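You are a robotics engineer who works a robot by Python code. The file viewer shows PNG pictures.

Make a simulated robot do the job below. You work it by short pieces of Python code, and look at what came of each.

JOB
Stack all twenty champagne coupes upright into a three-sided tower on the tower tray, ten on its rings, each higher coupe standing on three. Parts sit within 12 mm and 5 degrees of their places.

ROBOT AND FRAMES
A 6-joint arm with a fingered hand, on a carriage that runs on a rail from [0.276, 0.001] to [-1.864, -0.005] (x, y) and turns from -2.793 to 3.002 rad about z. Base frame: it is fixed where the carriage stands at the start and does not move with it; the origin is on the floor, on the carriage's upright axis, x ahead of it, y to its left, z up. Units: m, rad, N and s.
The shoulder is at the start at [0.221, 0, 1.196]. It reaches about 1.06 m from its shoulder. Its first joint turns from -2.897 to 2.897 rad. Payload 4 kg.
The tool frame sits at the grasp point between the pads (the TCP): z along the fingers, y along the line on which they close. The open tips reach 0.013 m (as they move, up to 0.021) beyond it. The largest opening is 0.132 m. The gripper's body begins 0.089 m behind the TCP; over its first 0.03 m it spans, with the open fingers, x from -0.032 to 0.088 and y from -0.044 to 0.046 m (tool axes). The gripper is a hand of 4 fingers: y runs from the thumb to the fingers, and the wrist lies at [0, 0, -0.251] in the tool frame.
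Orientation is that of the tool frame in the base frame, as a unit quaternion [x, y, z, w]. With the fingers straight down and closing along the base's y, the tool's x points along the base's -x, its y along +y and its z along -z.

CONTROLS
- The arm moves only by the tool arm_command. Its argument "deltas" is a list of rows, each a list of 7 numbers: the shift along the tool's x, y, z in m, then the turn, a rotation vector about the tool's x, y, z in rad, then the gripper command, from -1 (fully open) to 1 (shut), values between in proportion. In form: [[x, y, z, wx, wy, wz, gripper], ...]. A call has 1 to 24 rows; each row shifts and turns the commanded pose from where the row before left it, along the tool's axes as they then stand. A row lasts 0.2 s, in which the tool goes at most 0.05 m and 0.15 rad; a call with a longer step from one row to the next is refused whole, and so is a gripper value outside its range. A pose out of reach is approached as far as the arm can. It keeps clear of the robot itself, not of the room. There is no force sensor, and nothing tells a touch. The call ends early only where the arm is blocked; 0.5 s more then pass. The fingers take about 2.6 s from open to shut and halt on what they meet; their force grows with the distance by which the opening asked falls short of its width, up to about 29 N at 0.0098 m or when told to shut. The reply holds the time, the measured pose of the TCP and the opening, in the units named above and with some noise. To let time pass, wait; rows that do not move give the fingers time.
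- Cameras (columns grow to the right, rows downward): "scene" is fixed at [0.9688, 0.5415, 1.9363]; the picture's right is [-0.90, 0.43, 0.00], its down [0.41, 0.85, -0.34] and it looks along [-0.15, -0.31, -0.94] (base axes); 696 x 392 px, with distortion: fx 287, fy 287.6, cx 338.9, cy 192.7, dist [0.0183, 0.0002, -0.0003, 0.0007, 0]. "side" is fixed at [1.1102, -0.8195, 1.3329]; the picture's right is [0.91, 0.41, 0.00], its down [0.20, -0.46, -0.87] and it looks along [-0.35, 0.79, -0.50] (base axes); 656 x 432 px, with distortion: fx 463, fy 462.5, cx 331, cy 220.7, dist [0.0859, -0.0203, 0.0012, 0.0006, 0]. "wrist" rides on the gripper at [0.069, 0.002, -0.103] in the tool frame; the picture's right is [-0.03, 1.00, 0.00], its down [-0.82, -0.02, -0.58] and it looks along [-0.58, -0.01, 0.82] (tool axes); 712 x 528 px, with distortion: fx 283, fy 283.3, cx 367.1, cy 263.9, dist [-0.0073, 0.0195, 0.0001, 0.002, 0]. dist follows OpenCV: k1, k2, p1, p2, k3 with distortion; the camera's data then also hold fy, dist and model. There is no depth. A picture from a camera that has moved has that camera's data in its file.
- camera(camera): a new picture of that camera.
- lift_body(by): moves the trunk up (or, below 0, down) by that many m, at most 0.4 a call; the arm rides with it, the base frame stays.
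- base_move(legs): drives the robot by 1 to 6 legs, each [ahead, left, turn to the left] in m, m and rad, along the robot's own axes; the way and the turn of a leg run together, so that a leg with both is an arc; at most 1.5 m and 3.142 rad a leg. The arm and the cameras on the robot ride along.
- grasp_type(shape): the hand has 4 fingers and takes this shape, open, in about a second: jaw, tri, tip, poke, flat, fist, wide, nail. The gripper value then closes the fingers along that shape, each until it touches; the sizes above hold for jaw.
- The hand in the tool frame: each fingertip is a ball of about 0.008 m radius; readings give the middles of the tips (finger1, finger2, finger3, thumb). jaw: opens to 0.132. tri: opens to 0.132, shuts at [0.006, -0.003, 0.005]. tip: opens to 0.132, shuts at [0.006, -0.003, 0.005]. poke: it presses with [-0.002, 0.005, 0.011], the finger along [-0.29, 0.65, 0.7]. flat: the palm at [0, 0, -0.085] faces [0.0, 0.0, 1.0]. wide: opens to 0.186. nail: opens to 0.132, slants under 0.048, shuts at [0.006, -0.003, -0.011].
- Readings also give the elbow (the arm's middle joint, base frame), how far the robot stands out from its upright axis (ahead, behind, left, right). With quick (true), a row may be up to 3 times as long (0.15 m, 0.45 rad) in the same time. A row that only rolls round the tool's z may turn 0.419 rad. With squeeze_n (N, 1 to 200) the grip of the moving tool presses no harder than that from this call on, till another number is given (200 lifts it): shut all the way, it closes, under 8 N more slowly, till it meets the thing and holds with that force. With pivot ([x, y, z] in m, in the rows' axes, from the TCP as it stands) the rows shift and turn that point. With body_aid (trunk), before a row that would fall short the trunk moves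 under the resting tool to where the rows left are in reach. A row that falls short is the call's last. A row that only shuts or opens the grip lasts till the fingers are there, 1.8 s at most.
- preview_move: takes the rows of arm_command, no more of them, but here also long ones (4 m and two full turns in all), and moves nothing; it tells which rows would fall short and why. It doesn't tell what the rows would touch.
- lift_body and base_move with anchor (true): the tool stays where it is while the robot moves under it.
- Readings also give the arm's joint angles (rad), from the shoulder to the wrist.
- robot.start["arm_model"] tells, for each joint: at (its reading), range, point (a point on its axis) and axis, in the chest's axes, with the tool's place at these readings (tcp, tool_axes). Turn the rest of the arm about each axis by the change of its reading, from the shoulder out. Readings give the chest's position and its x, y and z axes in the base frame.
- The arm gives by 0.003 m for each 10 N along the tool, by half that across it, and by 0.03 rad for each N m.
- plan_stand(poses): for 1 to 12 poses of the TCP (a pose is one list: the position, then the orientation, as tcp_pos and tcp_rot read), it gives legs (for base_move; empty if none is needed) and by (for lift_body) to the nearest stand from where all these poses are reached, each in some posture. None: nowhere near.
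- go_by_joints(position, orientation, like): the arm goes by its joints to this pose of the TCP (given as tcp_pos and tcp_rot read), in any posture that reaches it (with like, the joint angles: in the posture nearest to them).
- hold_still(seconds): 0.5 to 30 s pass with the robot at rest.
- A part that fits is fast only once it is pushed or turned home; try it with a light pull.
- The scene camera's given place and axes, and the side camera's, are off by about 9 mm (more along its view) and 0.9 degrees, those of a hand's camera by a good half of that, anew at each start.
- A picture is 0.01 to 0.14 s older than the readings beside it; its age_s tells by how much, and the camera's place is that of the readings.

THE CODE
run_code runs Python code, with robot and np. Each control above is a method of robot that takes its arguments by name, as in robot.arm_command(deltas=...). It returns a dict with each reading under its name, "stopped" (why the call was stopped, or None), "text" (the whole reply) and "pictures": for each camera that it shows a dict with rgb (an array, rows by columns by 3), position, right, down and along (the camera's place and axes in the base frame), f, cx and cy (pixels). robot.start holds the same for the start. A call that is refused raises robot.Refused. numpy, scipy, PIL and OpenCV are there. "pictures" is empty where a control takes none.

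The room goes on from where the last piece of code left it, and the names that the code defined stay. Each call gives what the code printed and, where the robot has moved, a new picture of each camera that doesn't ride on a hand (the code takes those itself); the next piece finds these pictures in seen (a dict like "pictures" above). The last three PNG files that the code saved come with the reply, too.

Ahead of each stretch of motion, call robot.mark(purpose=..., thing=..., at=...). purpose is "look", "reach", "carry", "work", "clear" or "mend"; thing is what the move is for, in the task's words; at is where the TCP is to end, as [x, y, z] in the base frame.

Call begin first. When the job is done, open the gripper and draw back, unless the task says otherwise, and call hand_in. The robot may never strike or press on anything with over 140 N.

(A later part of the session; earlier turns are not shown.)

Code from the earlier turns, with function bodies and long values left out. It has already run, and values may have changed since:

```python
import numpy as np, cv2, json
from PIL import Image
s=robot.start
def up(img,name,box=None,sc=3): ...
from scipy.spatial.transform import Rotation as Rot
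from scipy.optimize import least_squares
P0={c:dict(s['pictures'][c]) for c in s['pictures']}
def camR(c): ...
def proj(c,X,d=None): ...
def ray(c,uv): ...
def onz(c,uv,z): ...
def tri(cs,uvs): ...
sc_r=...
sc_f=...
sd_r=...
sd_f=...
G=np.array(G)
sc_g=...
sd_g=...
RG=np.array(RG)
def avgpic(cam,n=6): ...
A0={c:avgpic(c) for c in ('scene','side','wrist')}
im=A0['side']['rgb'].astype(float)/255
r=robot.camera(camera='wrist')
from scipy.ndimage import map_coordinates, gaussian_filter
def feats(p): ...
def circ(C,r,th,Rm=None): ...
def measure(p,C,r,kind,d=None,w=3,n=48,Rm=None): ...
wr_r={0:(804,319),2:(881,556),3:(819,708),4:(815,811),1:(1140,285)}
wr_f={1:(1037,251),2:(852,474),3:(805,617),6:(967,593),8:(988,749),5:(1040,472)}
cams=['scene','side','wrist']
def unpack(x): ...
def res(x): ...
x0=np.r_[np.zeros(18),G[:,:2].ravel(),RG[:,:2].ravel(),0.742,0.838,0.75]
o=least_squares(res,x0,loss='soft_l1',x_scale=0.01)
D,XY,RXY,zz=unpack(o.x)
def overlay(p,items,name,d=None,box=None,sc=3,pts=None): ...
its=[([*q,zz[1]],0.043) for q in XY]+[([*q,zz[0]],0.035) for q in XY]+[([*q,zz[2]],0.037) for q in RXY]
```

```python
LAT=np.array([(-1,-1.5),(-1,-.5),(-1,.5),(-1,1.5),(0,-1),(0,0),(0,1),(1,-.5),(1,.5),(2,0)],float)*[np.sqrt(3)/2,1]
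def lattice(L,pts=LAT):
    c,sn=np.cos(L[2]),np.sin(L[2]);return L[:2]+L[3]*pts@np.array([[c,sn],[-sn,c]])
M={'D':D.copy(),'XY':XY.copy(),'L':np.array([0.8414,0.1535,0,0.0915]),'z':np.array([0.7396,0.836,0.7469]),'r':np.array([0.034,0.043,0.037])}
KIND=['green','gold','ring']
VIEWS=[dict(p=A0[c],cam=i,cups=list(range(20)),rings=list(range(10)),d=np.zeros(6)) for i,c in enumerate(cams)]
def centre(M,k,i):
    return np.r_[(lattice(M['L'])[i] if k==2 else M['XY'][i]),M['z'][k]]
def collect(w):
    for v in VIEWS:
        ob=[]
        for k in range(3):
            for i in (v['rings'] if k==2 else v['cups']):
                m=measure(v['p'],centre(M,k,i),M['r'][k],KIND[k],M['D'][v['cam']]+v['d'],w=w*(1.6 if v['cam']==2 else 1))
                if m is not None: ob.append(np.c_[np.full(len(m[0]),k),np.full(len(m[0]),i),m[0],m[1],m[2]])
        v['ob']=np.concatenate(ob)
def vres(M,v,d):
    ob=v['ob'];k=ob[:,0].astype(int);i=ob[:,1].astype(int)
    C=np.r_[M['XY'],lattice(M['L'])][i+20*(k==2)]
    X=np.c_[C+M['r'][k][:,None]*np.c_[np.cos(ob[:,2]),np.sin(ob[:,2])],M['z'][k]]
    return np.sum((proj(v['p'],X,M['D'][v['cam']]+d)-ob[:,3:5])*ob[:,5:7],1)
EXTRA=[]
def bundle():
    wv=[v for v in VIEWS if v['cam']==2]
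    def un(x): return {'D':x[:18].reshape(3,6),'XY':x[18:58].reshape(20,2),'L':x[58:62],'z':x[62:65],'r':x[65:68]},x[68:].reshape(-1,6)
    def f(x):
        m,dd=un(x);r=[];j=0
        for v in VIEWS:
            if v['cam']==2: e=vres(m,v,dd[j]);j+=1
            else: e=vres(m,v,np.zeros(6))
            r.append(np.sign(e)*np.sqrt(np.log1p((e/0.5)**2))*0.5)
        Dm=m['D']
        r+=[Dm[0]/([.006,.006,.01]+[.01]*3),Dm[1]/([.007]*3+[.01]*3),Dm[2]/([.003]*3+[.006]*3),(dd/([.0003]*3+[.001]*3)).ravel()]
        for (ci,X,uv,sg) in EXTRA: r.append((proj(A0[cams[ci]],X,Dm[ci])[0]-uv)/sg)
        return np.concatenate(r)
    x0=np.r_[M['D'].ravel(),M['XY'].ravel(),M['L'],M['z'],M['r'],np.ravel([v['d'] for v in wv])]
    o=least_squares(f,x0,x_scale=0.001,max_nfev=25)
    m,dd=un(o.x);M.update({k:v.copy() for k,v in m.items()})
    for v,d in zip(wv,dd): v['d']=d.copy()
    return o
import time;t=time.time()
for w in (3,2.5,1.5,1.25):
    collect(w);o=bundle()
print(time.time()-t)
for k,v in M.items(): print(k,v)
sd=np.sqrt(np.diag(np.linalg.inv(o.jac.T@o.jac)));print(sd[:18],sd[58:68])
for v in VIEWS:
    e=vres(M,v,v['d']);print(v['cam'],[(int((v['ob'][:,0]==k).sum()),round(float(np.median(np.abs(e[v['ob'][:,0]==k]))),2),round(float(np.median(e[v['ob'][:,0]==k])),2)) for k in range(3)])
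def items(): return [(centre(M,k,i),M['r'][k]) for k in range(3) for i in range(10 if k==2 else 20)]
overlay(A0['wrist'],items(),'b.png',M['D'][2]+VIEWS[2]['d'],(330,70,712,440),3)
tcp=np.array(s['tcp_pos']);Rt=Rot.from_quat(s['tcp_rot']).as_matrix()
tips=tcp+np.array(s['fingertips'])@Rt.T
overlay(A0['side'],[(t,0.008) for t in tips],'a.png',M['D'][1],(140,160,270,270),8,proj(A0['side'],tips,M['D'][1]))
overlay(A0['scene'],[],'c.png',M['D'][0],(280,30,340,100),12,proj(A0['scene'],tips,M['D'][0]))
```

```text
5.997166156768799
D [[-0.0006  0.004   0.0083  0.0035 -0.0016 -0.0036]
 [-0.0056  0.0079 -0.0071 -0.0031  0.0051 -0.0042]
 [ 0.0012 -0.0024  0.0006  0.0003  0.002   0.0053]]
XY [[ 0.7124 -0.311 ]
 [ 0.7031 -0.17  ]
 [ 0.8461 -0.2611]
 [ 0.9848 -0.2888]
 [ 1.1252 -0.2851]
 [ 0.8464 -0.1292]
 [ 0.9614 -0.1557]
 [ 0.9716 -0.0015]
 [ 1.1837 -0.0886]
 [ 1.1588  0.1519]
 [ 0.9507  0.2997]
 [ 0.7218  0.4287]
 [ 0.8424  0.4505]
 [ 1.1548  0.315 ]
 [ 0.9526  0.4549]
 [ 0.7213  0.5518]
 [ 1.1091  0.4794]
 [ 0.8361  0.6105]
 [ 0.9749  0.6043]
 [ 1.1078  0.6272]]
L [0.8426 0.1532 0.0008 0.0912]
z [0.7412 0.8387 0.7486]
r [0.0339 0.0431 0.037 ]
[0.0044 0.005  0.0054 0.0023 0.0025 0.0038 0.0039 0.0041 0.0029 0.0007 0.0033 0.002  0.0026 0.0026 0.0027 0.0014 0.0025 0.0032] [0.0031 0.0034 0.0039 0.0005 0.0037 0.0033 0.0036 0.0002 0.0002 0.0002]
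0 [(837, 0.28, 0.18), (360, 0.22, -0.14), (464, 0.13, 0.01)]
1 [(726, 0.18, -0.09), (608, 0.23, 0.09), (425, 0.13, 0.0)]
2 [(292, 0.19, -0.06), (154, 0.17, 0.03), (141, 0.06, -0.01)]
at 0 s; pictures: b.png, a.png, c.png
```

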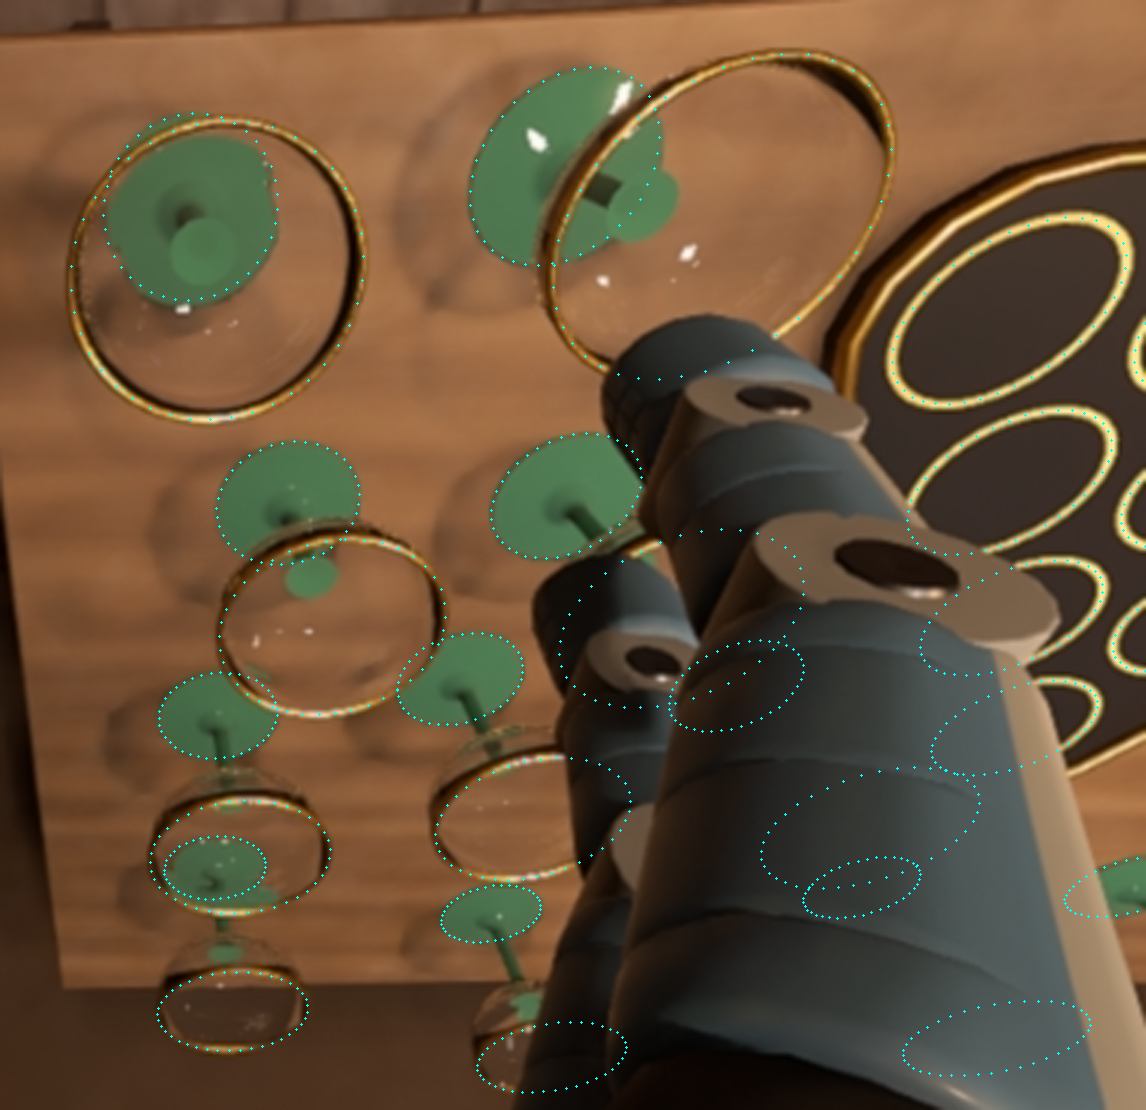

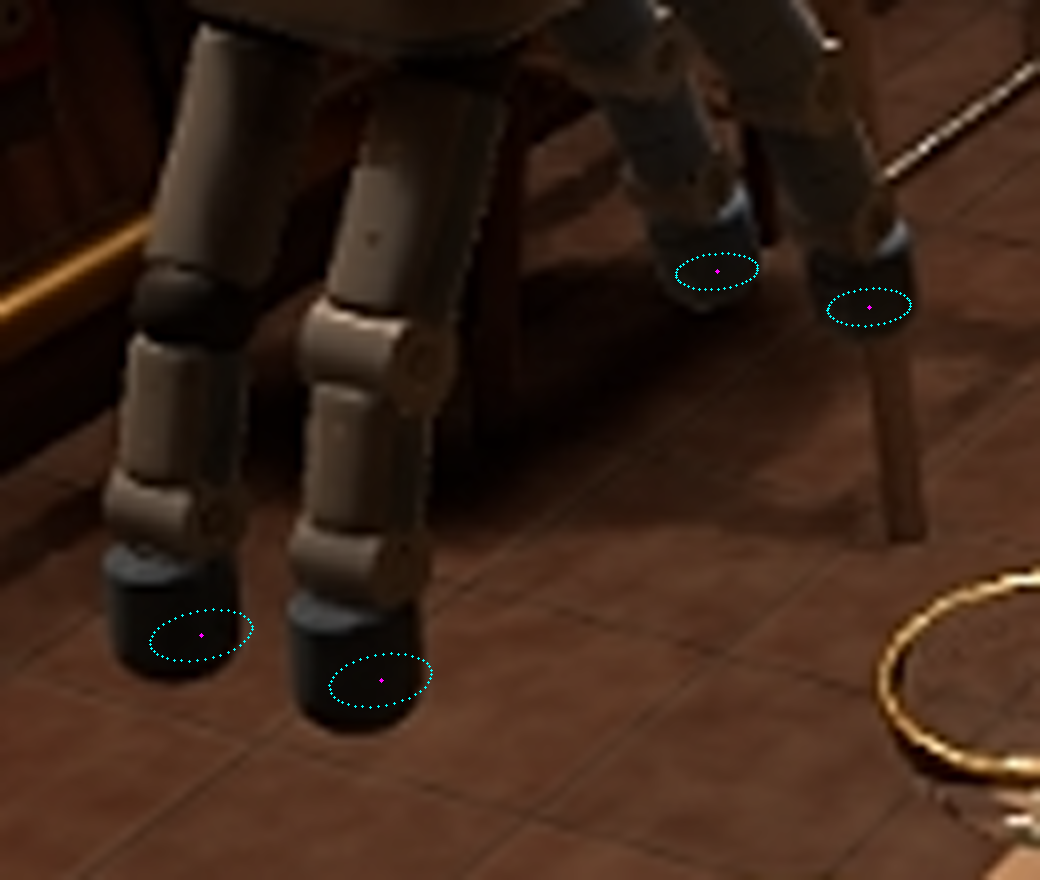

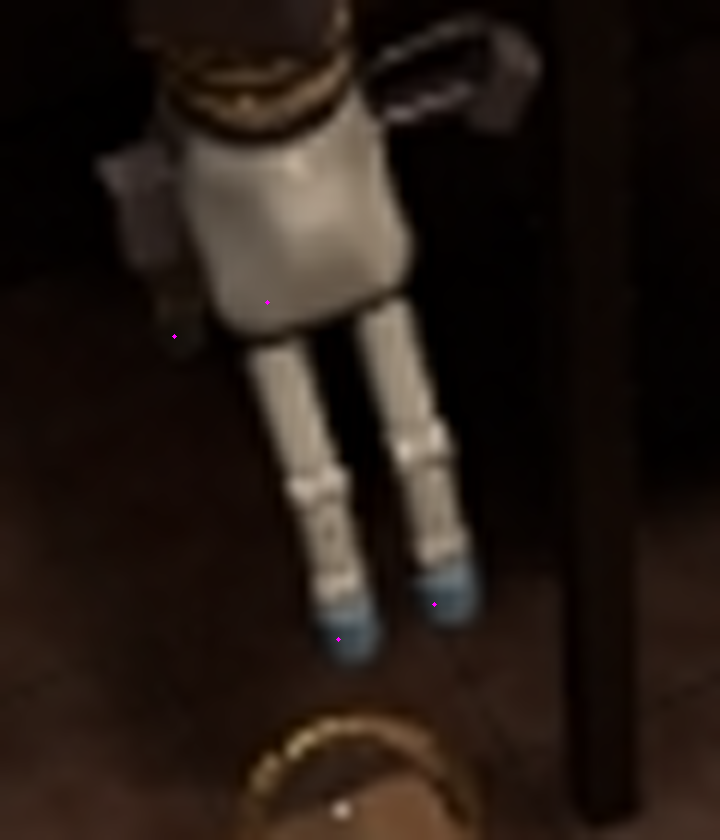

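```python
# anchor on the fingertips (pad centres; the pads' visible centre lies ~2 mm outward)
tt=tcp+np.array([[.018,.075,.003],[-.018,.075,.003],[-.018,-.075,.003],[.018,-.075,.003]])@Rt.T
EXTRA[:]=[(1,tt[0],(np.array([706,258])+.5)/8-.5+[140,160],1.0),(1,tt[1],(np.array([862,292])+.5)/8-.5+[140,160],1.0),
 (1,tt[2],(np.array([357,668])+.5)/8-.5+[140,160],1.0),(1,tt[3],(np.array([173,620])+.5)/8-.5+[140,160],1.0),
 (0,tt[0],(np.array([447,597])+.5)/12-.5+[280,30],0.5),(0,tt[1],(np.array([349,633])+.5)/12-.5+[280,30],0.5)]
for w in (1.5,1.25):
    collect(w);o=bundle()
for k,v in M.items(): print(k,v)
def Rdown(yaw):  # yaw 0: tool x = -X, y = +Y
    return Rot.from_euler('z',yaw).as_matrix()@np.diag([-1.,1,-1])
def pose(p,yaw=0): return [*map(float,p),*map(float,Rot.from_matrix(Rdown(yaw)).as_quat())]
C=M['XY']
def ps(name,L):
    try: print(name,robot.plan_stand(poses=L)['text'].replace('\n',' '))
    except Exception as e: print(name,e)
tower=[pose([0.76,0.015,0.84]),pose([0.76,0.29,0.84]),pose([1.0,0.153,0.84]),pose([0.843,0.153,1.19])]
ps('all',[pose([*C[i],0.83]) for i in (19,4,8,0,1,11,15)]+[pose([*C[19],0.97])]+tower)
ps('far',[pose([*C[i],0.83]) for i in (19,4,8,13)]+[pose([*C[19],0.97])]+tower)
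ps('left',[pose([*C[i],0.83]) for i in (19,16,13,9,18,15,11)]+[pose([*C[19],0.97])]+tower)
ps('right',[pose([*C[i],0.83]) for i in (4,8,0,1,9)]+tower)
ps('near',[pose([*C[i],0.83]) for i in (0,1,11,15,17)]+tower)
for i in range(20): ps(i,[pose([*C[i],0.83]),pose([*C[i],0.97])])
```

```text
D [[ 0.0016  0.0028  0.0064  0.0036 -0.0019 -0.0046]
 [-0.0025  0.0092 -0.0079 -0.0031  0.0043 -0.0047]
 [ 0.0045 -0.0024  0.0002  0.0001  0.0025  0.0045]]
XY [[ 0.7156 -0.3109]
 [ 0.7062 -0.1702]
 [ 0.8491 -0.2611]
 [ 0.9876 -0.2885]
 [ 1.1278 -0.2847]
 [ 0.8493 -0.1293]
 [ 0.9641 -0.1556]
 [ 0.9742 -0.0018]
 [ 1.186  -0.0885]
 [ 1.1608  0.1516]
 [ 0.953   0.2989]
 [ 0.7244  0.4275]
 [ 0.8447  0.4493]
 [ 1.1567  0.3144]
 [ 0.9547  0.4538]
 [ 0.7238  0.5503]
 [ 1.1109  0.4784]
 [ 0.8383  0.609 ]
 [ 0.9768  0.603 ]
 [ 1.1094  0.6259]]
L [0.8452 0.1525 0.0017 0.091 ]
z [0.7414 0.8388 0.7488]
r [0.0339 0.043  0.0369]
all legs: None by: None
far legs: None by: None
left legs: None by: None
right legs: [[0.151, 0.0004, 0.0]] by: -0.2
near legs: [[0.151, 0.0004, 0.0], [0.0, 0.0, 0.262]] by: -0.1
0 legs: [] by: 0.0
1 legs: [] by: 0.0
2 legs: [] by: -0.1
3 legs: [[0.1475, 0.0004, 0.0]] by: -0.1
4 legs: [[0.2789, 0.0007, 0.0]] by: -0.1
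5 legs: [] by: 0.0
6 legs: [[0.0725, 0.0002, 0.0]] by: -0.1
7 legs: [[0.0725, 0.0002, 0.0]] by: -0.1
8 legs: [[0.2789, 0.0007, 0.0]] by: -0.1
9 legs: [[0.2789, 0.0007, 0.0]] by: -0.1
10 legs: [[0.1475, 0.0004, 0.0]] by: -0.1
11 legs: [] by: -0.1
12 legs: [[0.1475, 0.0004, 0.0]] by: -0.1
13 legs: [[0.2789, 0.0007, 0.0], [0.0, 0.0, 0.262]] by: -0.1
14 legs: [[0.2225, 0.0006, 0.0]] by: -0.1
15 legs: [[0.1475, 0.0004, 0.0]] by: -0.1
16 legs: [[0.2789, 0.0007, 0.0], [0.0, 0.0, 0.524]] by: -0.1
17 legs: [[0.2225, 0.0006, 0.0], [0.0, 0.0, 0.262]] by: -0.1
18 legs: [[0.2789, 0.0007, 0.0], [0.0, 0.0, 0.524]] by: -0.1
19 legs: None by: None
at 0 s; pictures: scene, side
```

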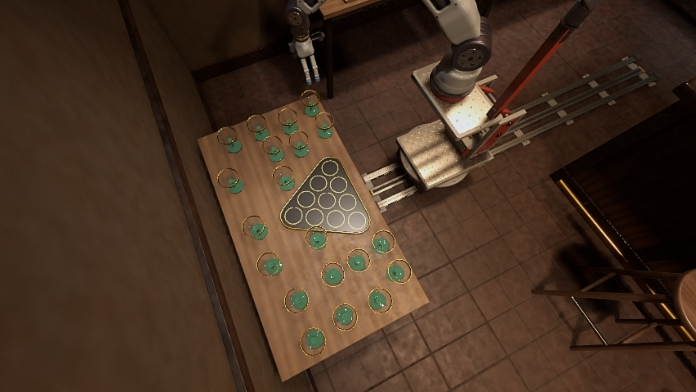

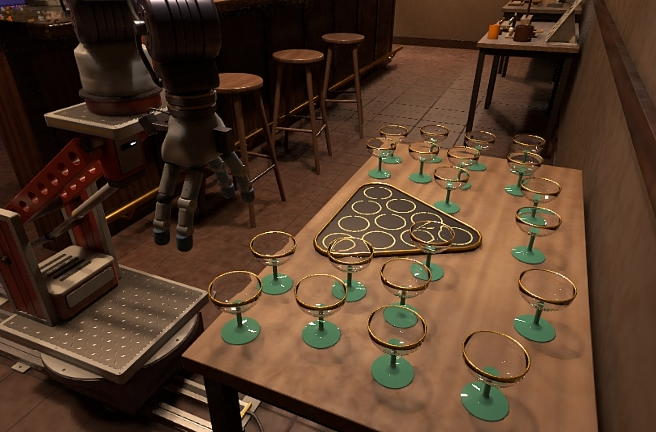

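```python
def gam(im,g=0.6): return (np.clip((im/255.)**g,0,1)*255).astype(np.uint8)
up(gam(A0['scene']['rgb']),'a.png',(350,0,610,220),5)
up(gam(A0['side']['rgb']),'b.png',(0,0,260,432),3)
def corr(p,d):
    q=dict(p);R=camR(p)@Rot.from_rotvec(d[3:]).as_matrix()
    q['position']=np.array(p['position'])+d[:3];q['right'],q['down'],q['along']=R.T;return q
SC=corr(A0['scene'],M['D'][0]);SD=corr(A0['side'],M['D'][1])
print(onz(SC,np.array([(72,277),(410,1247),(997,927)])/4+[180,70]-.5,0.74))
print(onz(SD,np.array([(37,767),(1236,210)])/3+[170,100]-.5,0.74))
```

```text
[[ 1.272  -0.3966  0.74  ]
 [ 1.271   0.7018  0.74  ]
 [ 0.6562  0.6996  0.74  ]]
[[ 0.6597 -0.3971  0.74  ]
 [ 1.2727  0.7053  0.74  ]]
at 0 s; pictures: a.png, b.png
```

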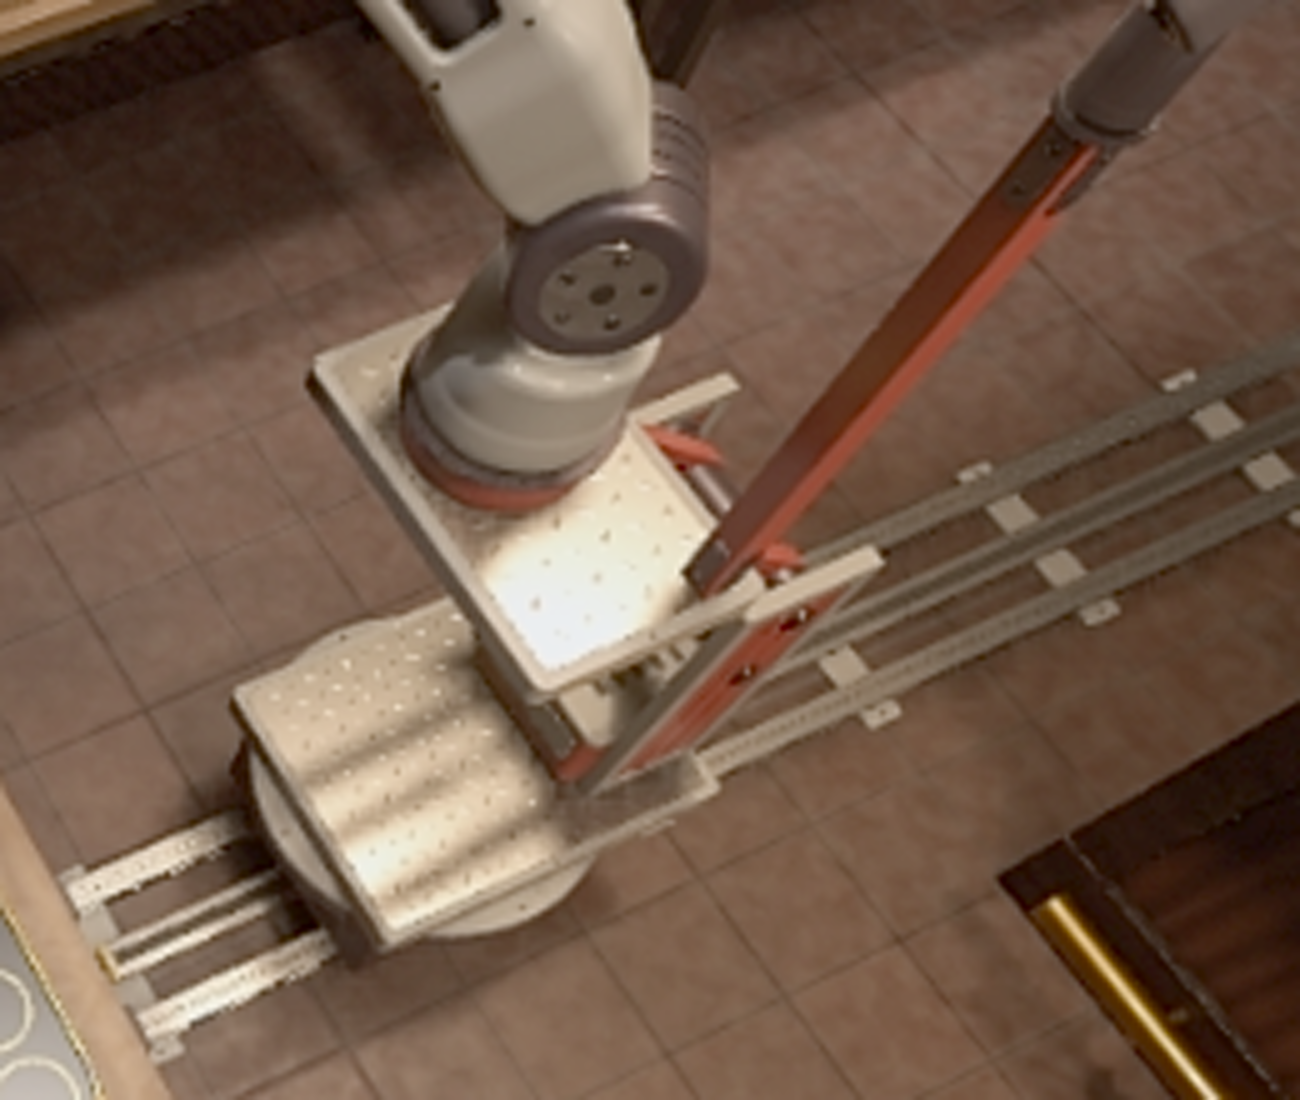

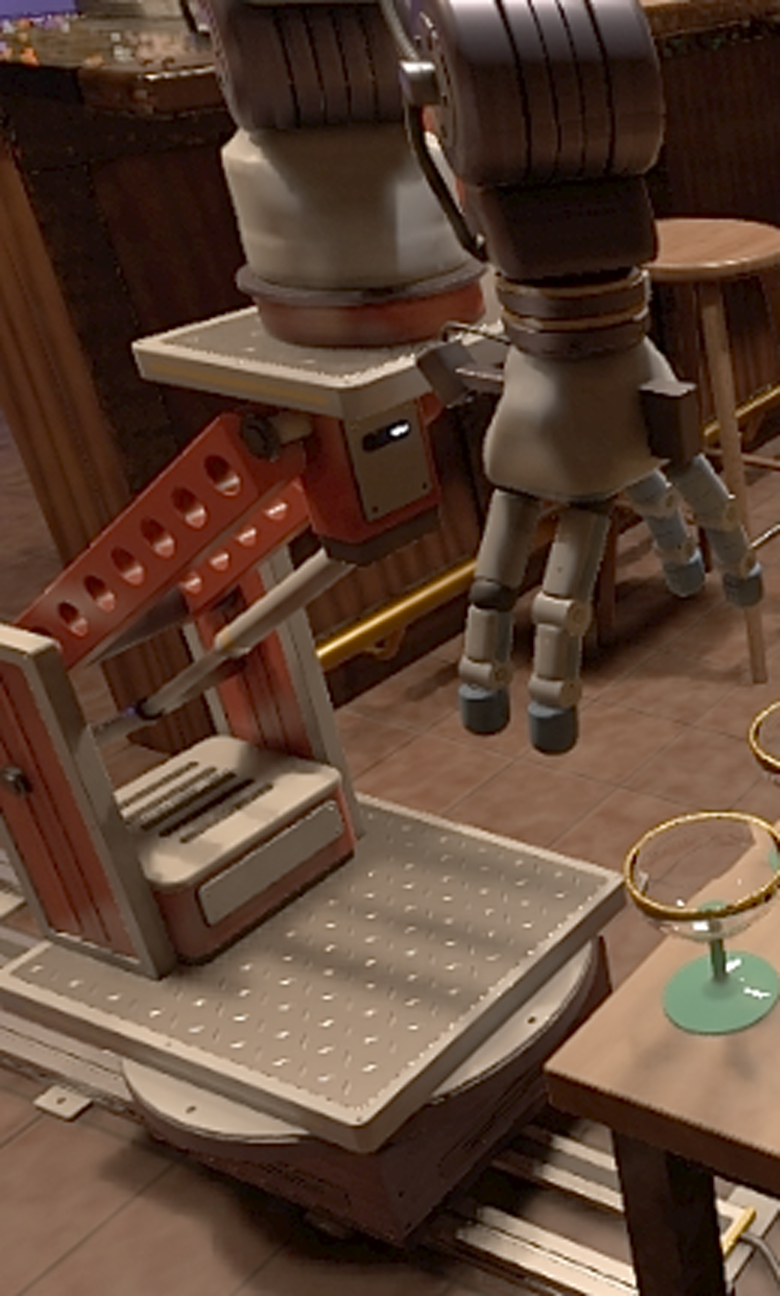

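```python
a=lambda u:np.array(u)/5+[350,0]-.5
b=lambda u:np.array(u)/3-.5
print('plate front right',tri([SC,SD],[a((314,357)),b((345,388))]))
zp=tri([SC,SD],[a((314,357)),b((345,388))])[0][2]
print(onz(SC,[a((540,692)),a((762,583)),a((705,585))],zp),onz(SD,[b((133,346))],zp))
print('deck',tri([SC,SD],[a((235,692)),b((362,1128))]),tri([SC,SD],[a((385,935)),b((625,875))]))
print('post',tri([SC,SD],[a((638,412)),b((45,650))]))
def ony(c,uv,y):
    r=ray(c,uv);p=np.array(c['position']);t=(y-p[1])/r[:,1];return p+r*t[:,None]
for y in(-0.08,-0.1,-0.12):print(y,ony(SD,[b((262,437)),b((70,617)),b((10,780))],y))
print('mast top', [onz(SC,[a((1110,130))],z) for z in (1.3,1.4,1.5)])
# bisect with plan_stand for hints of reach at each height
def lim(dirn,z,want):
    out=[]
    for d in np.arange(1.10,1.36,0.01):
        t=robot.plan_stand(poses=[pose([d,0,z])])
        out.append((round(d,2),t['legs'] and round(t['legs'][0][0],3),t['by']))
    return out
print(lim(0,0.835,None))
```

```text
plate front right (array([ 0.3146, -0.1277,  0.9939]), [array([-0.2,  0.4]), array([-0.7, -0.5])])
[[0.3208 0.22   0.9939]
 [0.1135 0.2125 0.9939]
 [0.1539 0.195  0.9939]] [[ 0.1179 -0.1276  0.9939]]
deck (array([ 0.1965, -0.1972,  0.2786]), [array([-0.2,  0.3]), array([-0.7, -0.3])]) (array([0.2046, 0.1878, 0.2936]), [array([-0.1,  0.2]), array([-0.3, -0.1])])
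post (array([-0.1589, -0.1206,  0.6802]), [array([-2. ,  3.3]), array([-6.8, -3.8])])
-0.08 [[ 0.1606 -0.08    0.9146]
 [-0.1544 -0.08    0.6836]
 [-0.3523 -0.08    0.4423]]
-0.1 [[ 0.1865 -0.1     0.9258]
 [-0.1198 -0.1     0.7012]
 [-0.3123 -0.1     0.4665]]
-0.12 [[ 0.2125 -0.12    0.9371]
 [-0.0852 -0.12    0.7187]
 [-0.2723 -0.12    0.4907]]
mast top [array([[0.0179, 0.1484, 1.3   ]]), array([[0.1661, 0.21  , 1.4   ]]), array([[0.3143, 0.2716, 1.5   ]])]
[(np.float64(1.1), 0.151, -0.2), (np.float64(1.11), 0.223, -0.1), (np.float64(1.12), 0.223, -0.1), (np.float64(1.13), 0.223, -0.1), (np.float64(1.14), 0.223, -0.1), (np.float64(1.15), 0.223, -0.1), (np.float64(1.16), 0.223, -0.2), (np.float64(1.17), 0.223, -0.2), (np.float64(1.18), 0.279, -0.1), (np.float64(1.19), 0.279, -0.1), (np.float64(1.2), 0.279, -0.1), (np.float64(1.21), 0.279, -0.2), (np.float64(1.22), 0.279, -0.2), (np.float64(1.23), 0.279, -0.2), (np.float64(1.24), 0.279, -0.2), (np.float64(1.25), 0.279, -0.2), (np.float64(1.26), 0.279, -0.2), (np.float64(1.27), 0.279, -0.2), (np.float64(1.28), 0.279, -0.2), (np.float64(1.29), 0.279, -0.2), (np.float64(1.3), 0.279, -0.2), (np.float64(1.31), 0.279, -0.2), (np.float64(1.32), 0.279, -0.2), (np.float64(1.33), 0.279, -0.2), (np.float64(1.34), 0.279, -0.2), (np.float64(1.35), None, None)]
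at 0 s; pictures: scene, side
```

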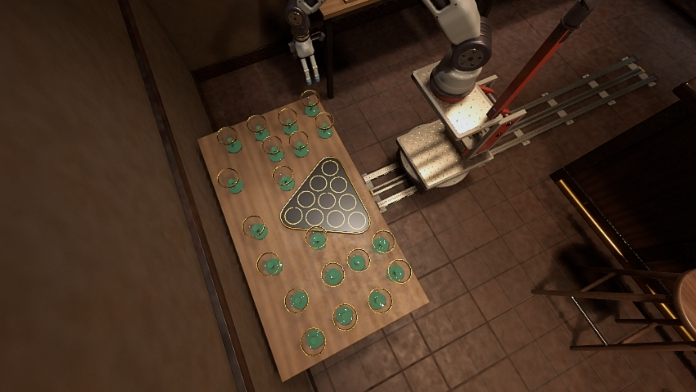

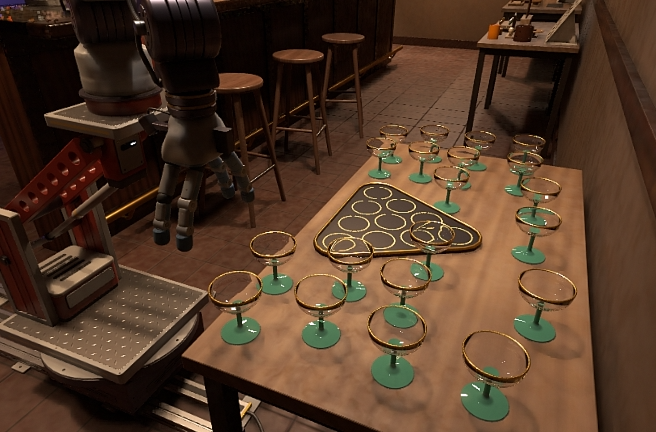

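```python
from scipy.optimize import minimize
RO=0.0443;RF=0.0095
def fingers2d(c,back,e,op):
    u=np.array([np.cos(back),np.sin(back)]);v=np.array([-u[1],u[0]]);out=[]
    us=np.array([0.018-e,-0.018-e]);vs=np.sqrt((RO+0.008)**2-us**2)
    vs=np.full(2,vs.max())+op+0.0015
    return np.array([c+a*u+sg*b*v for a,b in zip(us,vs) for sg in(1,-1)])
N=lattice(M['L'])
for e in (0,0.006,0.010,0.014,0.018):
    def cons(x):
        P=N+x[:20].reshape(10,2)/1000;r=[x[20]**2-np.sum(x[:20].reshape(10,2)**2,1)]
        r.append([ (np.linalg.norm(P[i]-P[j])-2*RO)*1000-4 for i in range(10) for j in range(i) if np.linalg.norm(N[i]-N[j])<0.1])
        F=fingers2d(P[2],np.radians(x[21]),e,0.003)
        r.append([(np.linalg.norm(f-P[j])-RO-RF)*1000-1.5 for f in F for j in(1,5,6)])
        return np.concatenate(r)
    o=minimize(lambda x:x[20]+0.003*np.sum(x[:20]**2),np.r_[np.zeros(20),10,-30],constraints={'type':'ineq','fun':cons},method='SLSQP',options={'maxiter':500})
    print(e,o.x[20:].round(1),o.x[:20].reshape(10,2).round(1).tolist())
for d in np.arange(0,0.05,0.005):
    t=robot.plan_stand(poses=[pose([1.1094+0.8*d,0.6259+0.6*d,0.837])]);print(round(d,3),t['legs'],t['by'])
```

```text
0 [  7.5 -59.9] [[0.1, -6.0], [-2.2, -4.4], [-6.9, -3.0], [0.0, -0.0], [0.6, -2.6], [0.0, -0.0], [6.0, 4.5], [2.0, -1.8], [4.9, -0.3], [5.1, -3.1]]
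0.006 [  8.1 -30.8] [[-0.3, -8.1], [3.4, -6.6], [-7.5, 3.1], [0.4, 4.3], [5.6, -5.9], [0.7, 0.5], [7.5, 3.1], [4.7, -1.3], [7.7, 0.2], [7.5, -3.2]]
0.01 [  6.6 -30.4] [[-0.2, -6.6], [2.5, -5.1], [-6.1, 2.7], [0.3, 4.0], [4.3, -5.1], [0.8, 0.5], [5.8, 3.2], [3.8, -1.2], [6.0, 0.4], [6.2, -2.3]]
0.014 [  5.  -30.2] [[-0.1, -5.0], [1.4, -3.5], [-4.6, 2.1], [0.2, 3.6], [2.8, -4.2], [0.8, 0.5], [3.9, 3.2], [2.8, -1.1], [4.2, 0.5], [4.8, -1.5]]
0.018 [  3.4 -30. ] [[-0.4, -3.4], [0.2, -1.8], [-3.1, 1.5], [0.1, 3.0], [1.2, -3.2], [0.7, 0.5], [1.8, 2.9], [1.7, -0.9], [2.3, 0.7], [3.4, -0.6]]
0.0 [[0.2789, 0.0007, 0.0], [0.0, 0.0, 0.524]] -0.1
0.005 None None
0.01 None None
0.015 None None
0.02 None None
0.025 None None
0.03 None None
0.035 None None
0.04 None None
0.045 None None
at 0 s; pictures: scene, side
```

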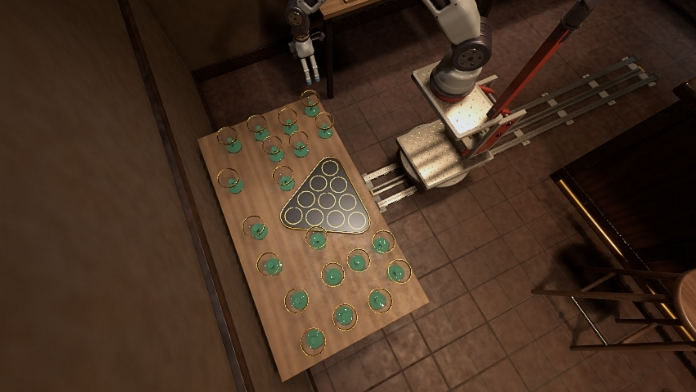

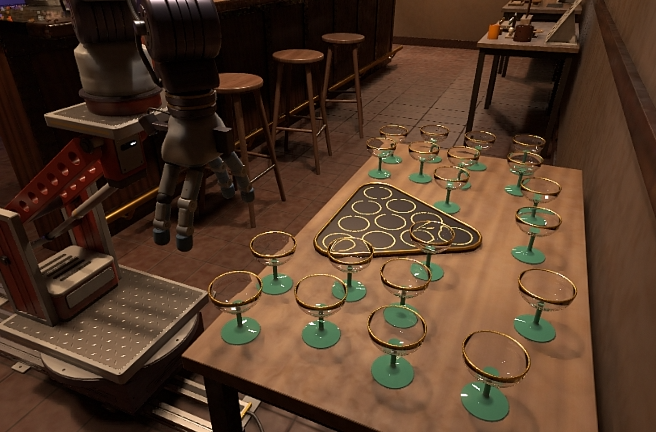

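```python
import copy
ZT=0.740;HC=0.0995
CUP={i:np.r_[M['XY'][i],ZT] for i in range(20)}
robot.mark(purpose='reach',thing='champagne coupe',at=[0.953,0.299,0.84])
r=robot.base_move(legs=[[0.274,0,0],[0,0,0.72]])
print(r['text'])
W1=robot.camera(camera='wrist')['pictures']['wrist']
overlay(W1,items(),'a.png',M['D'][2],None,2)
print(W1['position'],W1['age_s'])
```

```text
time_s: 3.9
tcp_pos: [1.0278, 0.2083, 0.9909]
tcp_rot: [-0.351, 0.936, -0.001, 0.0]
width: 0.1322
shape: jaw
fingertips: [[0.0181, 0.0742, 0.005], [-0.0177, 0.0738, 0.0052], [-0.0179, -0.0736, 0.005], [0.0184, -0.0742, 0.0052]]
joint angles: [0.613, 0.712, 0.0, 1.679, -0.002, 0.75, -2.182]
elbow: [0.7421, 0.1792, 1.4911]
trunk travel left (down, up): [-0.511, 0.117]
robot x, y, heading: [0.2723, -0.0013, 0.714]
stands out: [0.771, 1.873, 1.65, 0.424]
chest position: [0.4394, 0.1453, 1.1947]
chest axes: [[0.7535, 0.6574, 0.0], [-0.6574, 0.7535, 0.0], [0.0, 0.0, 1.0]]
[0.9735 0.1663 1.0944] 0.022
at 4 s; pictures: scene, side, a.png
```

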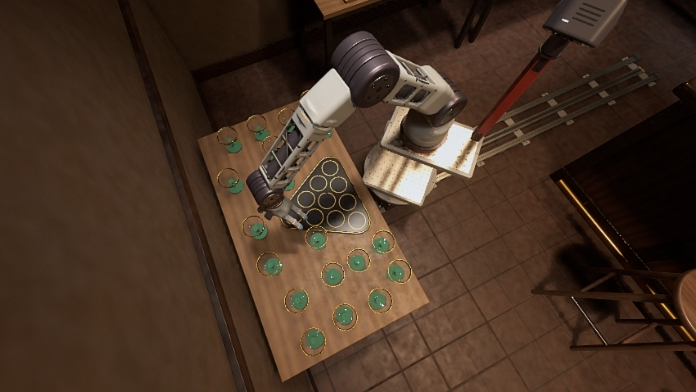

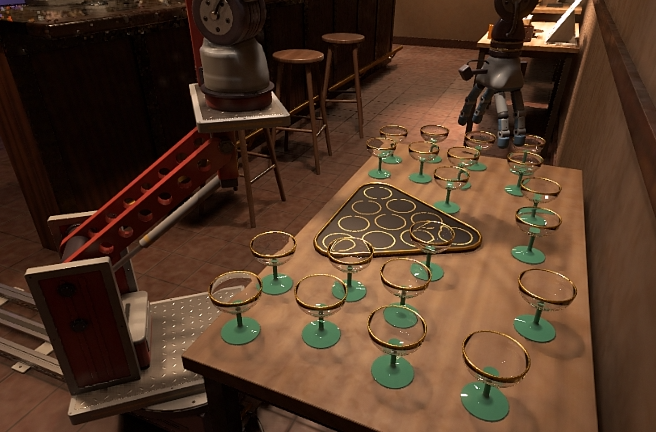

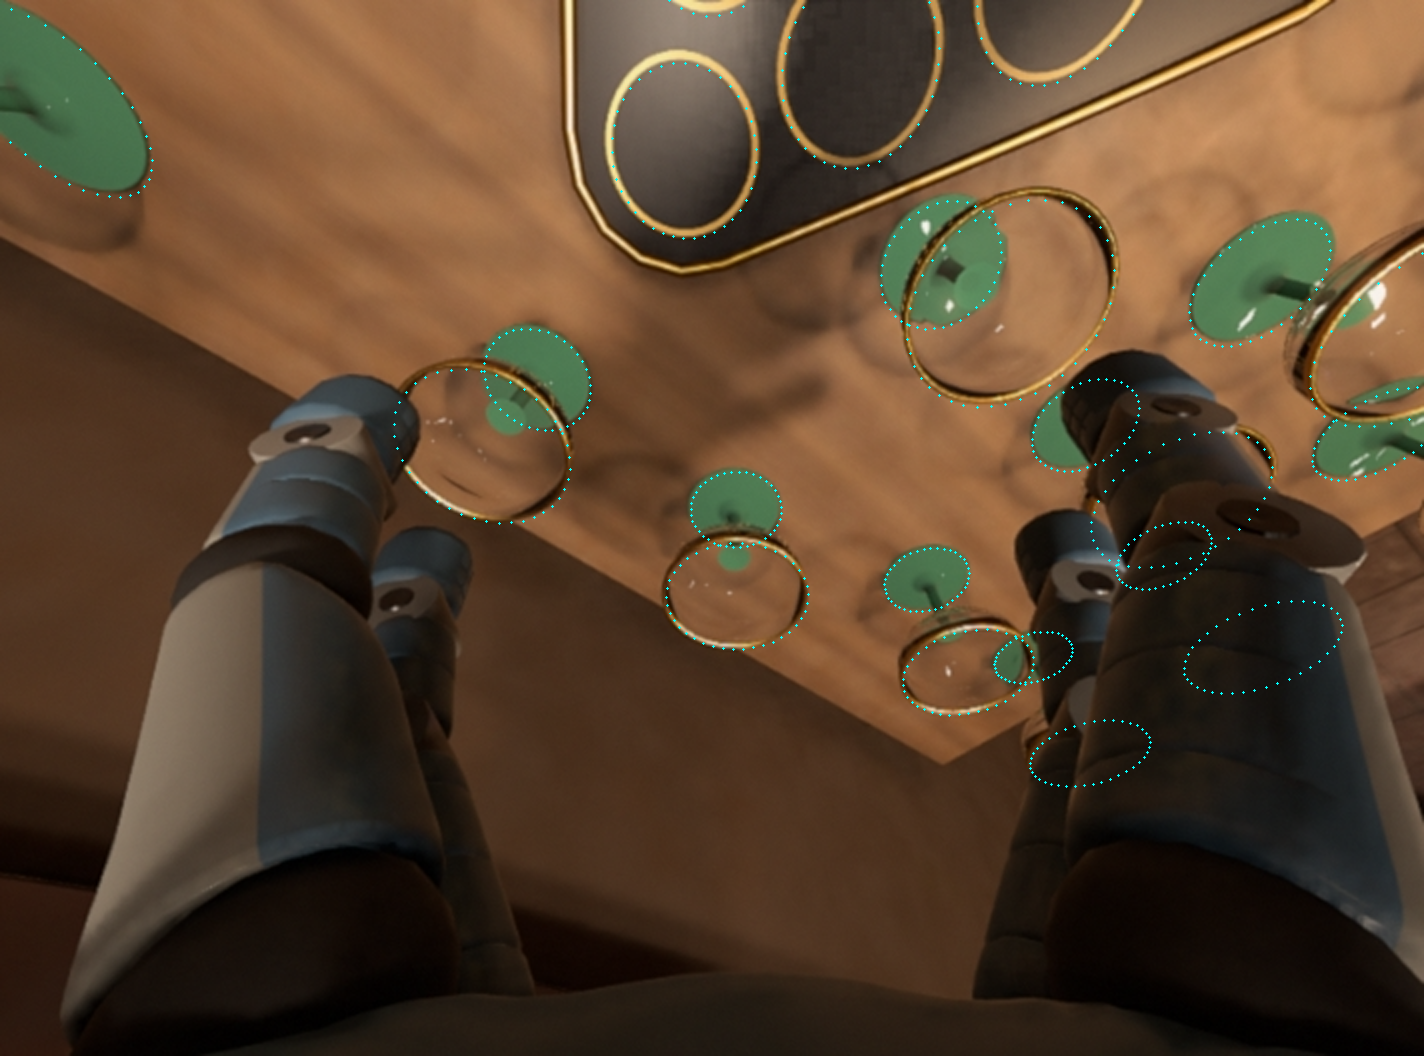

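```python
for i,c in enumerate(cams): M['D'][i,:3]=camR(A0[c]).T@M['D'][i,:3]
VIEWS[2]['d'][:]=0
def proj(c,X,d=None):
    R=camR(c);p=np.array(c['position'])
    if d is not None:
        p=p+R@d[:3];R=R@Rot.from_rotvec(d[3:]).as_matrix()
    Y=(np.atleast_2d(X)-p)@R
    x=Y[:,0]/Y[:,2];y=Y[:,1]/Y[:,2]
    k1,k2,p1,p2,k3=c['dist'];r2=x*x+y*y
    f=1+k1*r2+k2*r2*r2+k3*r2**3
    xd=x*f+2*p1*x*y+p2*(r2+2*x*x);yd=y*f+p1*(r2+2*y*y)+2*p2*x*y
    return np.stack([c['f']*xd+c['cx'],c['fy']*yd+c['cy']],1)
def corr(p,d):
    q=dict(p);R0=camR(p);R=R0@Rot.from_rotvec(d[3:]).as_matrix()
    q['position']=np.array(p['position'])+R0@d[:3];q['right'],q['down'],q['along']=R.T;return q
def bundle():
    wv=[v for v in VIEWS if v['cam']==2]
    def un(x): return {'D':x[:18].reshape(3,6),'XY':x[18:58].reshape(20,2),'L':x[58:62],'z':x[62:65],'r':x[65:68]},x[68:].reshape(-1,6)
    def f(x):
        m,dd=un(x);r=[];j=0
        for v in VIEWS:
            if v['cam']==2: e=vres(m,v,dd[j]);j+=1
            else: e=vres(m,v,np.zeros(6))
            r.append(np.sign(e)*np.sqrt(np.log1p((e/0.5)**2))*0.5)
        Dm=m['D']
        r+=[Dm[0]/([.006,.006,.01]+[.01]*3),Dm[1]/([.006,.006,.01]+[.01]*3),Dm[2]/([.0035,.0035,.005]+[.006]*3),(dd/([.0004]*3+[.0015]*3)).ravel()]
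        for (ci,X,uv,sg) in EXTRA: r.append((proj(A0[cams[ci]],X,Dm[ci])[0]-uv)/sg)
        return np.concatenate(r)
    x0=np.r_[M['D'].ravel(),M['XY'].ravel(),M['L'],M['z'],M['r'],np.ravel([v['d'] for v in wv])]
    o=least_squares(f,x0,x_scale=0.001,max_nfev=25)
    m,dd=un(o.x);M.update({k:v.copy() for k,v in m.items()})
    for v,d in zip(wv,dd): v['d']=d.copy()
    return o
def rebundle(ws=(2,1.5,1.25)):
    for w in ws:
        collect(w);o=bundle()
    sd=np.sqrt(np.diag(np.linalg.inv(o.jac.T@o.jac)))
    print('Dw',M['D'][2],'sd',sd[12:18]);print('L',M['L'],'z',M['z'],'r',M['r'],'sd',sd[58:65])
    for v in VIEWS[2:]: print(v['d'],len(v['ob']),round(float(np.median(np.abs(vres(M,v,v['d'])))),2))
VIEWS.append(dict(p=W1,cam=2,cups=[7,9,10,12,13,14,16,17,19],rings=[6,7,8,9],d=np.zeros(6)))
rebundle((3,2,1.5,1.25))
print(M['XY'][[10,7,19,4]])

# ---------- motion ----------
def Rtool(yaw,lean=0.):  # lean>0: wrist toward the tool's +x (toward the robot at yaw=azimuth)
    return Rdown(yaw)@Rot.from_euler('y',-lean).as_matrix()
print(Rtool(0,0.2)[:,2])
PROF=np.array([(0.034,0),(0.034,0.003),(0.02,0.006),(0.006,0.012),(0.005,0.03),(0.005,0.05),(0.014,0.056),(0.024,0.061),(0.032,0.067),(0.038,0.074),(0.042,0.082),(0.0443,0.09),(0.0443,0.0995)])
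_s=np.r_[0,np.cumsum(np.linalg.norm(np.diff(PROF,axis=0),axis=1))];_t=np.linspace(0,_s[-1],60)
PR=np.c_[np.interp(_t,_s,PROF[:,0]),np.interp(_t,_s,PROF[:,1])]
def d_pts(X,c):
    d=np.linalg.norm(X[:,:2]-c[:2],axis=1);z=X[:,2]-c[2]
    return np.sqrt(np.maximum(d[:,None]-PR[None,:,0],0)**2+(z[:,None]-PR[None,:,1])**2).min(1)
def d_cups(a,c):
    d=np.linalg.norm(a[:2]-c[:2])
    return np.sqrt(np.maximum(d-PR[:,None,0]-PR[None,:,0],0)**2+(a[2]-c[2]+PR[:,None,1]-PR[None,:,1])**2).min()
def hand_pts(w):
    P=[(sx*0.018,sy*(w/2+0.009),z,0.009) for sx in(1,-1) for sy in(1,-1) for z in(0.007,-0.005,-0.02)]
    P+=[(sx*0.018,sy*(w/2+0.006),z,0.012) for sx in(1,-1) for sy in(1,-1) for z in(-0.04,-0.06)]
    P+=[(sx*0.018,sy*0.03,-0.105,0.02) for sx in(1,-1) for sy in(1,-1)]+[(0.07,0,-0.112,0.026),(0,0,-0.2,0.06)]
    return np.array(P)
def clearance(states,held=None,skip=()):
    out=[]
    for st in states:
        p=st[:3];R=Rtool(st[3],st[4]);H=hand_pts(st[5]);X=p+H[:,:3]@R.T;bh=(9,None);bc=(9,None)
        for j,c in CUP.items():
            if (held and j==held[0]) or j in skip or np.linalg.norm(c[:2]-p[:2])>0.2: continue
            bh=min(bh,(float((d_pts(X,c)-H[:,3]).min()),j),key=lambda a:a[0])
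            if held: bc=min(bc,(float(d_cups(p+R@held[1],c)),j),key=lambda a:a[0])
        out.append((bh,bc))
    return out
def rounded(P,rad):
    P=[np.array(p,float) for p in P];out=[P[0]]
    def seg(a,b):
        n=max(2,int(np.linalg.norm(b-a)/0.001));return list(np.linspace(a,b,n)[1:])
    for i in range(1,len(P)-1):
        a,b=P[i-1]-P[i],P[i+1]-P[i];la,lb=np.linalg.norm(a),np.linalg.norm(b)
        ra,rb=rad[i-1]
        ra=min(ra,la*(1 if i==1 else .5)*.999);rb=min(rb,lb*(1 if i==len(P)-2 else .5)*.999)
        A,B=P[i]+a/la*ra,P[i]+b/lb*rb;out+=seg(out[-1],A)
        for t in np.linspace(0,1,max(8,int((ra+rb)/0.001)))[1:]: out.append((1-t)**2*A+2*t*(1-t)*P[i]+t*t*B)
    out+=seg(out[-1],P[-1]);return np.array(out)
def smooth(u): u=np.clip(u,0,1);return 0.5*u+0.5*(3*u*u-2*u**3)
def timed(X,o0,o1,w0,w1,ospan=(0,0),wspan=(0,0),vmax=0.235,v0=None,v1=None,acc=0.5):
    """X dense path; o=(yaw,lean); spans: metres kept still at the start / end; v0,v1=(dist,speed) slow zones"""
    sd=np.r_[0,np.cumsum(np.linalg.norm(np.diff(X,axis=0),axis=1))];Lh=sd[-1]
    u=smooth((sd-ospan[0])/max(Lh-sum(ospan),1e-6));O=np.array(o0)+u[:,None]*(np.array(o1)-o0)
    Wd=w0+np.clip((sd-wspan[0])/max(Lh-sum(wspan),1e-6),0,1)*(w1-w0)
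    ds=np.diff(sd)+1e-9;do=np.linalg.norm(np.diff(O,axis=0),axis=1)
    v=np.minimum(vmax,0.70*ds/(do+1e-12));v=np.r_[0.0,np.minimum(v[:-1],v[1:]),0.0]
    if v0: v[sd<v0[0]]=np.minimum(v[sd<v0[0]],v0[1])
    if v1: v[sd>Lh-v1[0]]=np.minimum(v[sd>Lh-v1[0]],v1[1])
    for i in range(1,len(v)): v[i]=min(v[i],np.sqrt(v[i-1]**2+2*acc*ds[i-1]))
    for i in range(len(v)-2,-1,-1): v[i]=min(v[i],np.sqrt(v[i+1]**2+2*acc*ds[i]))
    t=np.r_[0,np.cumsum(2*ds/(v[1:]+v[:-1]+1e-9))];n=int(np.ceil(t[-1]/0.2))
    S=np.c_[X,O,Wd];tt=np.linspace(0,t[-1],n+1)[1:]
    return np.stack([np.interp(tt,t,S[:,k]) for k in range(6)],1)
def gval(w): return float(np.clip(1-2*w/0.132,-1,1))
def torows(states,start,shut=False):
    p=np.array(start[:3]);R=Rtool(start[3],start[4]);rows=[]
    for st in states:
        R2=Rtool(st[3],st[4])
        rows.append([*map(float,R.T@(st[:3]-p)),*map(float,Rot.from_matrix(R.T@R2).as_rotvec()),1.0 if shut else gval(st[5])]);p=st[:3];R=R2
    return rows
def meas_state(r):
    R=Rot.from_quat(r['tcp_rot']).as_matrix();y=R[:,1];yaw=np.arctan2(-y[0],y[1])
    z=Rdown(yaw).T@R[:,2];return np.r_[r['tcp_pos'],yaw,np.arctan2(-z[0],z[2]),r['width']],y[2]
LAST=r;CMD,_=meas_state(r);CMD[4]=0;print(CMD,meas_state(r))
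def run(states,shut=False,**kw):
    global CMD,LAST
    rows=torows(states,CMD,shut);k=int(np.ceil(len(rows)/24));n=int(np.ceil(len(rows)/k))
    for a in range(0,len(rows),n):
        LAST=robot.arm_command(deltas=rows[a:a+n],**kw);CMD=np.array(states[min(a+n,len(rows))-1])
        m,roll=meas_state(LAST);e=m[:5]-CMD[:5];e[3]=(e[3]+np.pi)%(2*np.pi)-np.pi
        if LAST['stopped'] or np.linalg.norm(e[:3])>0.006:
            print(LAST['text']);raise RuntimeError('stopped / off: %s %s'%(LAST['stopped'],e))
    print('t %.1f rows %d err mm'%(LAST['time_s'],len(rows)),(e[:3]*1e3).round(1),'ang',e[3:].round(4),round(roll,4),'w',LAST['width'],'chest z',LAST['chest position'][2])
    return LAST
def dense(states,start,k=4):
    S=np.r_[[start],states];t=np.arange(len(S));tt=np.linspace(0,t[-1],k*(len(S)-1)+1)
    return np.stack([np.interp(tt,t,S[:,j]) for j in range(6)],1)
def report(states,held=None,skip=(),start=None):
    c=clearance(dense(states,CMD if start is None else start),held,skip)
    h=min((a for a,b in c),key=lambda a:a[0]);q=min((b for a,b in c),key=lambda a:a[0]);return h,q
def best_yaw(i,w=0.108,lo=-1.2,hi=1.2,lean=0):
    return [(round(y,2),round(clearance([np.r_[CUP[i][:2],CUP[i][2]+0.096,y,lean,w]],skip=[i])[0][0][0]*1e3)) for y in np.arange(lo,hi+.01,0.2)]
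CUP={i:np.r_[M['XY'][i],ZT] for i in range(20)}
print([(float(a),b) for a,b in best_yaw(10)])
```

```text
Dw [-0.0024  0.0036  0.0027 -0.0002  0.0036  0.0028] sd [0.0011 0.0013 0.0008 0.0013 0.0015 0.0016]
L [0.8441 0.153  0.0041 0.0911] z [0.7413 0.8386 0.7487] r [0.0339 0.043  0.0369] sd [0.0012 0.0008 0.0016 0.0002 0.0009 0.0009 0.0009]
[0.     0.     0.     0.0002 0.0005 0.0002] 587 0.15
[-0.      0.      0.     -0.0002 -0.0002 -0.0001] 513 0.16
[[ 0.9513  0.2996]
 [ 0.9733 -0.001 ]
 [ 1.1084  0.6265]
 [ 1.1276 -0.2836]]
[ 0.1987  0.     -0.9801]
[1.0278 0.2083 0.9909 0.7175 0.     0.1322] (array([ 1.0278,  0.2083,  0.9909,  0.7175, -0.0007,  0.1322]), np.float64(-0.0018733150671771581))
[(-1.2, 72), (-1.0, 60), (-0.8, 49), (-0.6, 41), (-0.4, 36), (-0.2, 36), (-0.0, 40), (0.2, 36), (0.4, 37), (0.6, 42), (0.8, 50), (1.0, 61), (1.2, 70)]
at 4 s; pictures: none, as the robot has not moved
```

```python
def wpic():
    return robot.camera(camera='wrist')['pictures']['wrist']
c=CUP[10]
X=rounded([CMD[:3],[c[0],c[1],0.92],[c[0],c[1],0.877]],[(0.08,0.04)])
st=timed(X,CMD[3:5],(0.35,0),0.132,0.108,ospan=(0,0.01),wspan=(0,0.03))
print(report(st))
robot.mark(purpose='reach',thing='champagne coupe',at=[c[0],c[1],0.837])
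r=run(st,squeeze_n=8);print(r['fingertips'])
W2=wpic()
overlay(W2,items(),'a.png',M['D'][2],None,2)
```

```text
((0.028156161996198074, 10), (9, None))
t 5.7 rows 7 err mm [ 1.3 -0.2  0.4] ang [-0.0023 -0.0007] -0.0039 w 0.1078 chest z 1.1947
[[0.0185, 0.0592, 0.0061], [-0.018, 0.0609, 0.0062], [-0.0178, -0.0607, 0.0058], [0.018, -0.0617, 0.0059]]
at 6 s; pictures: scene, side, a.png
```

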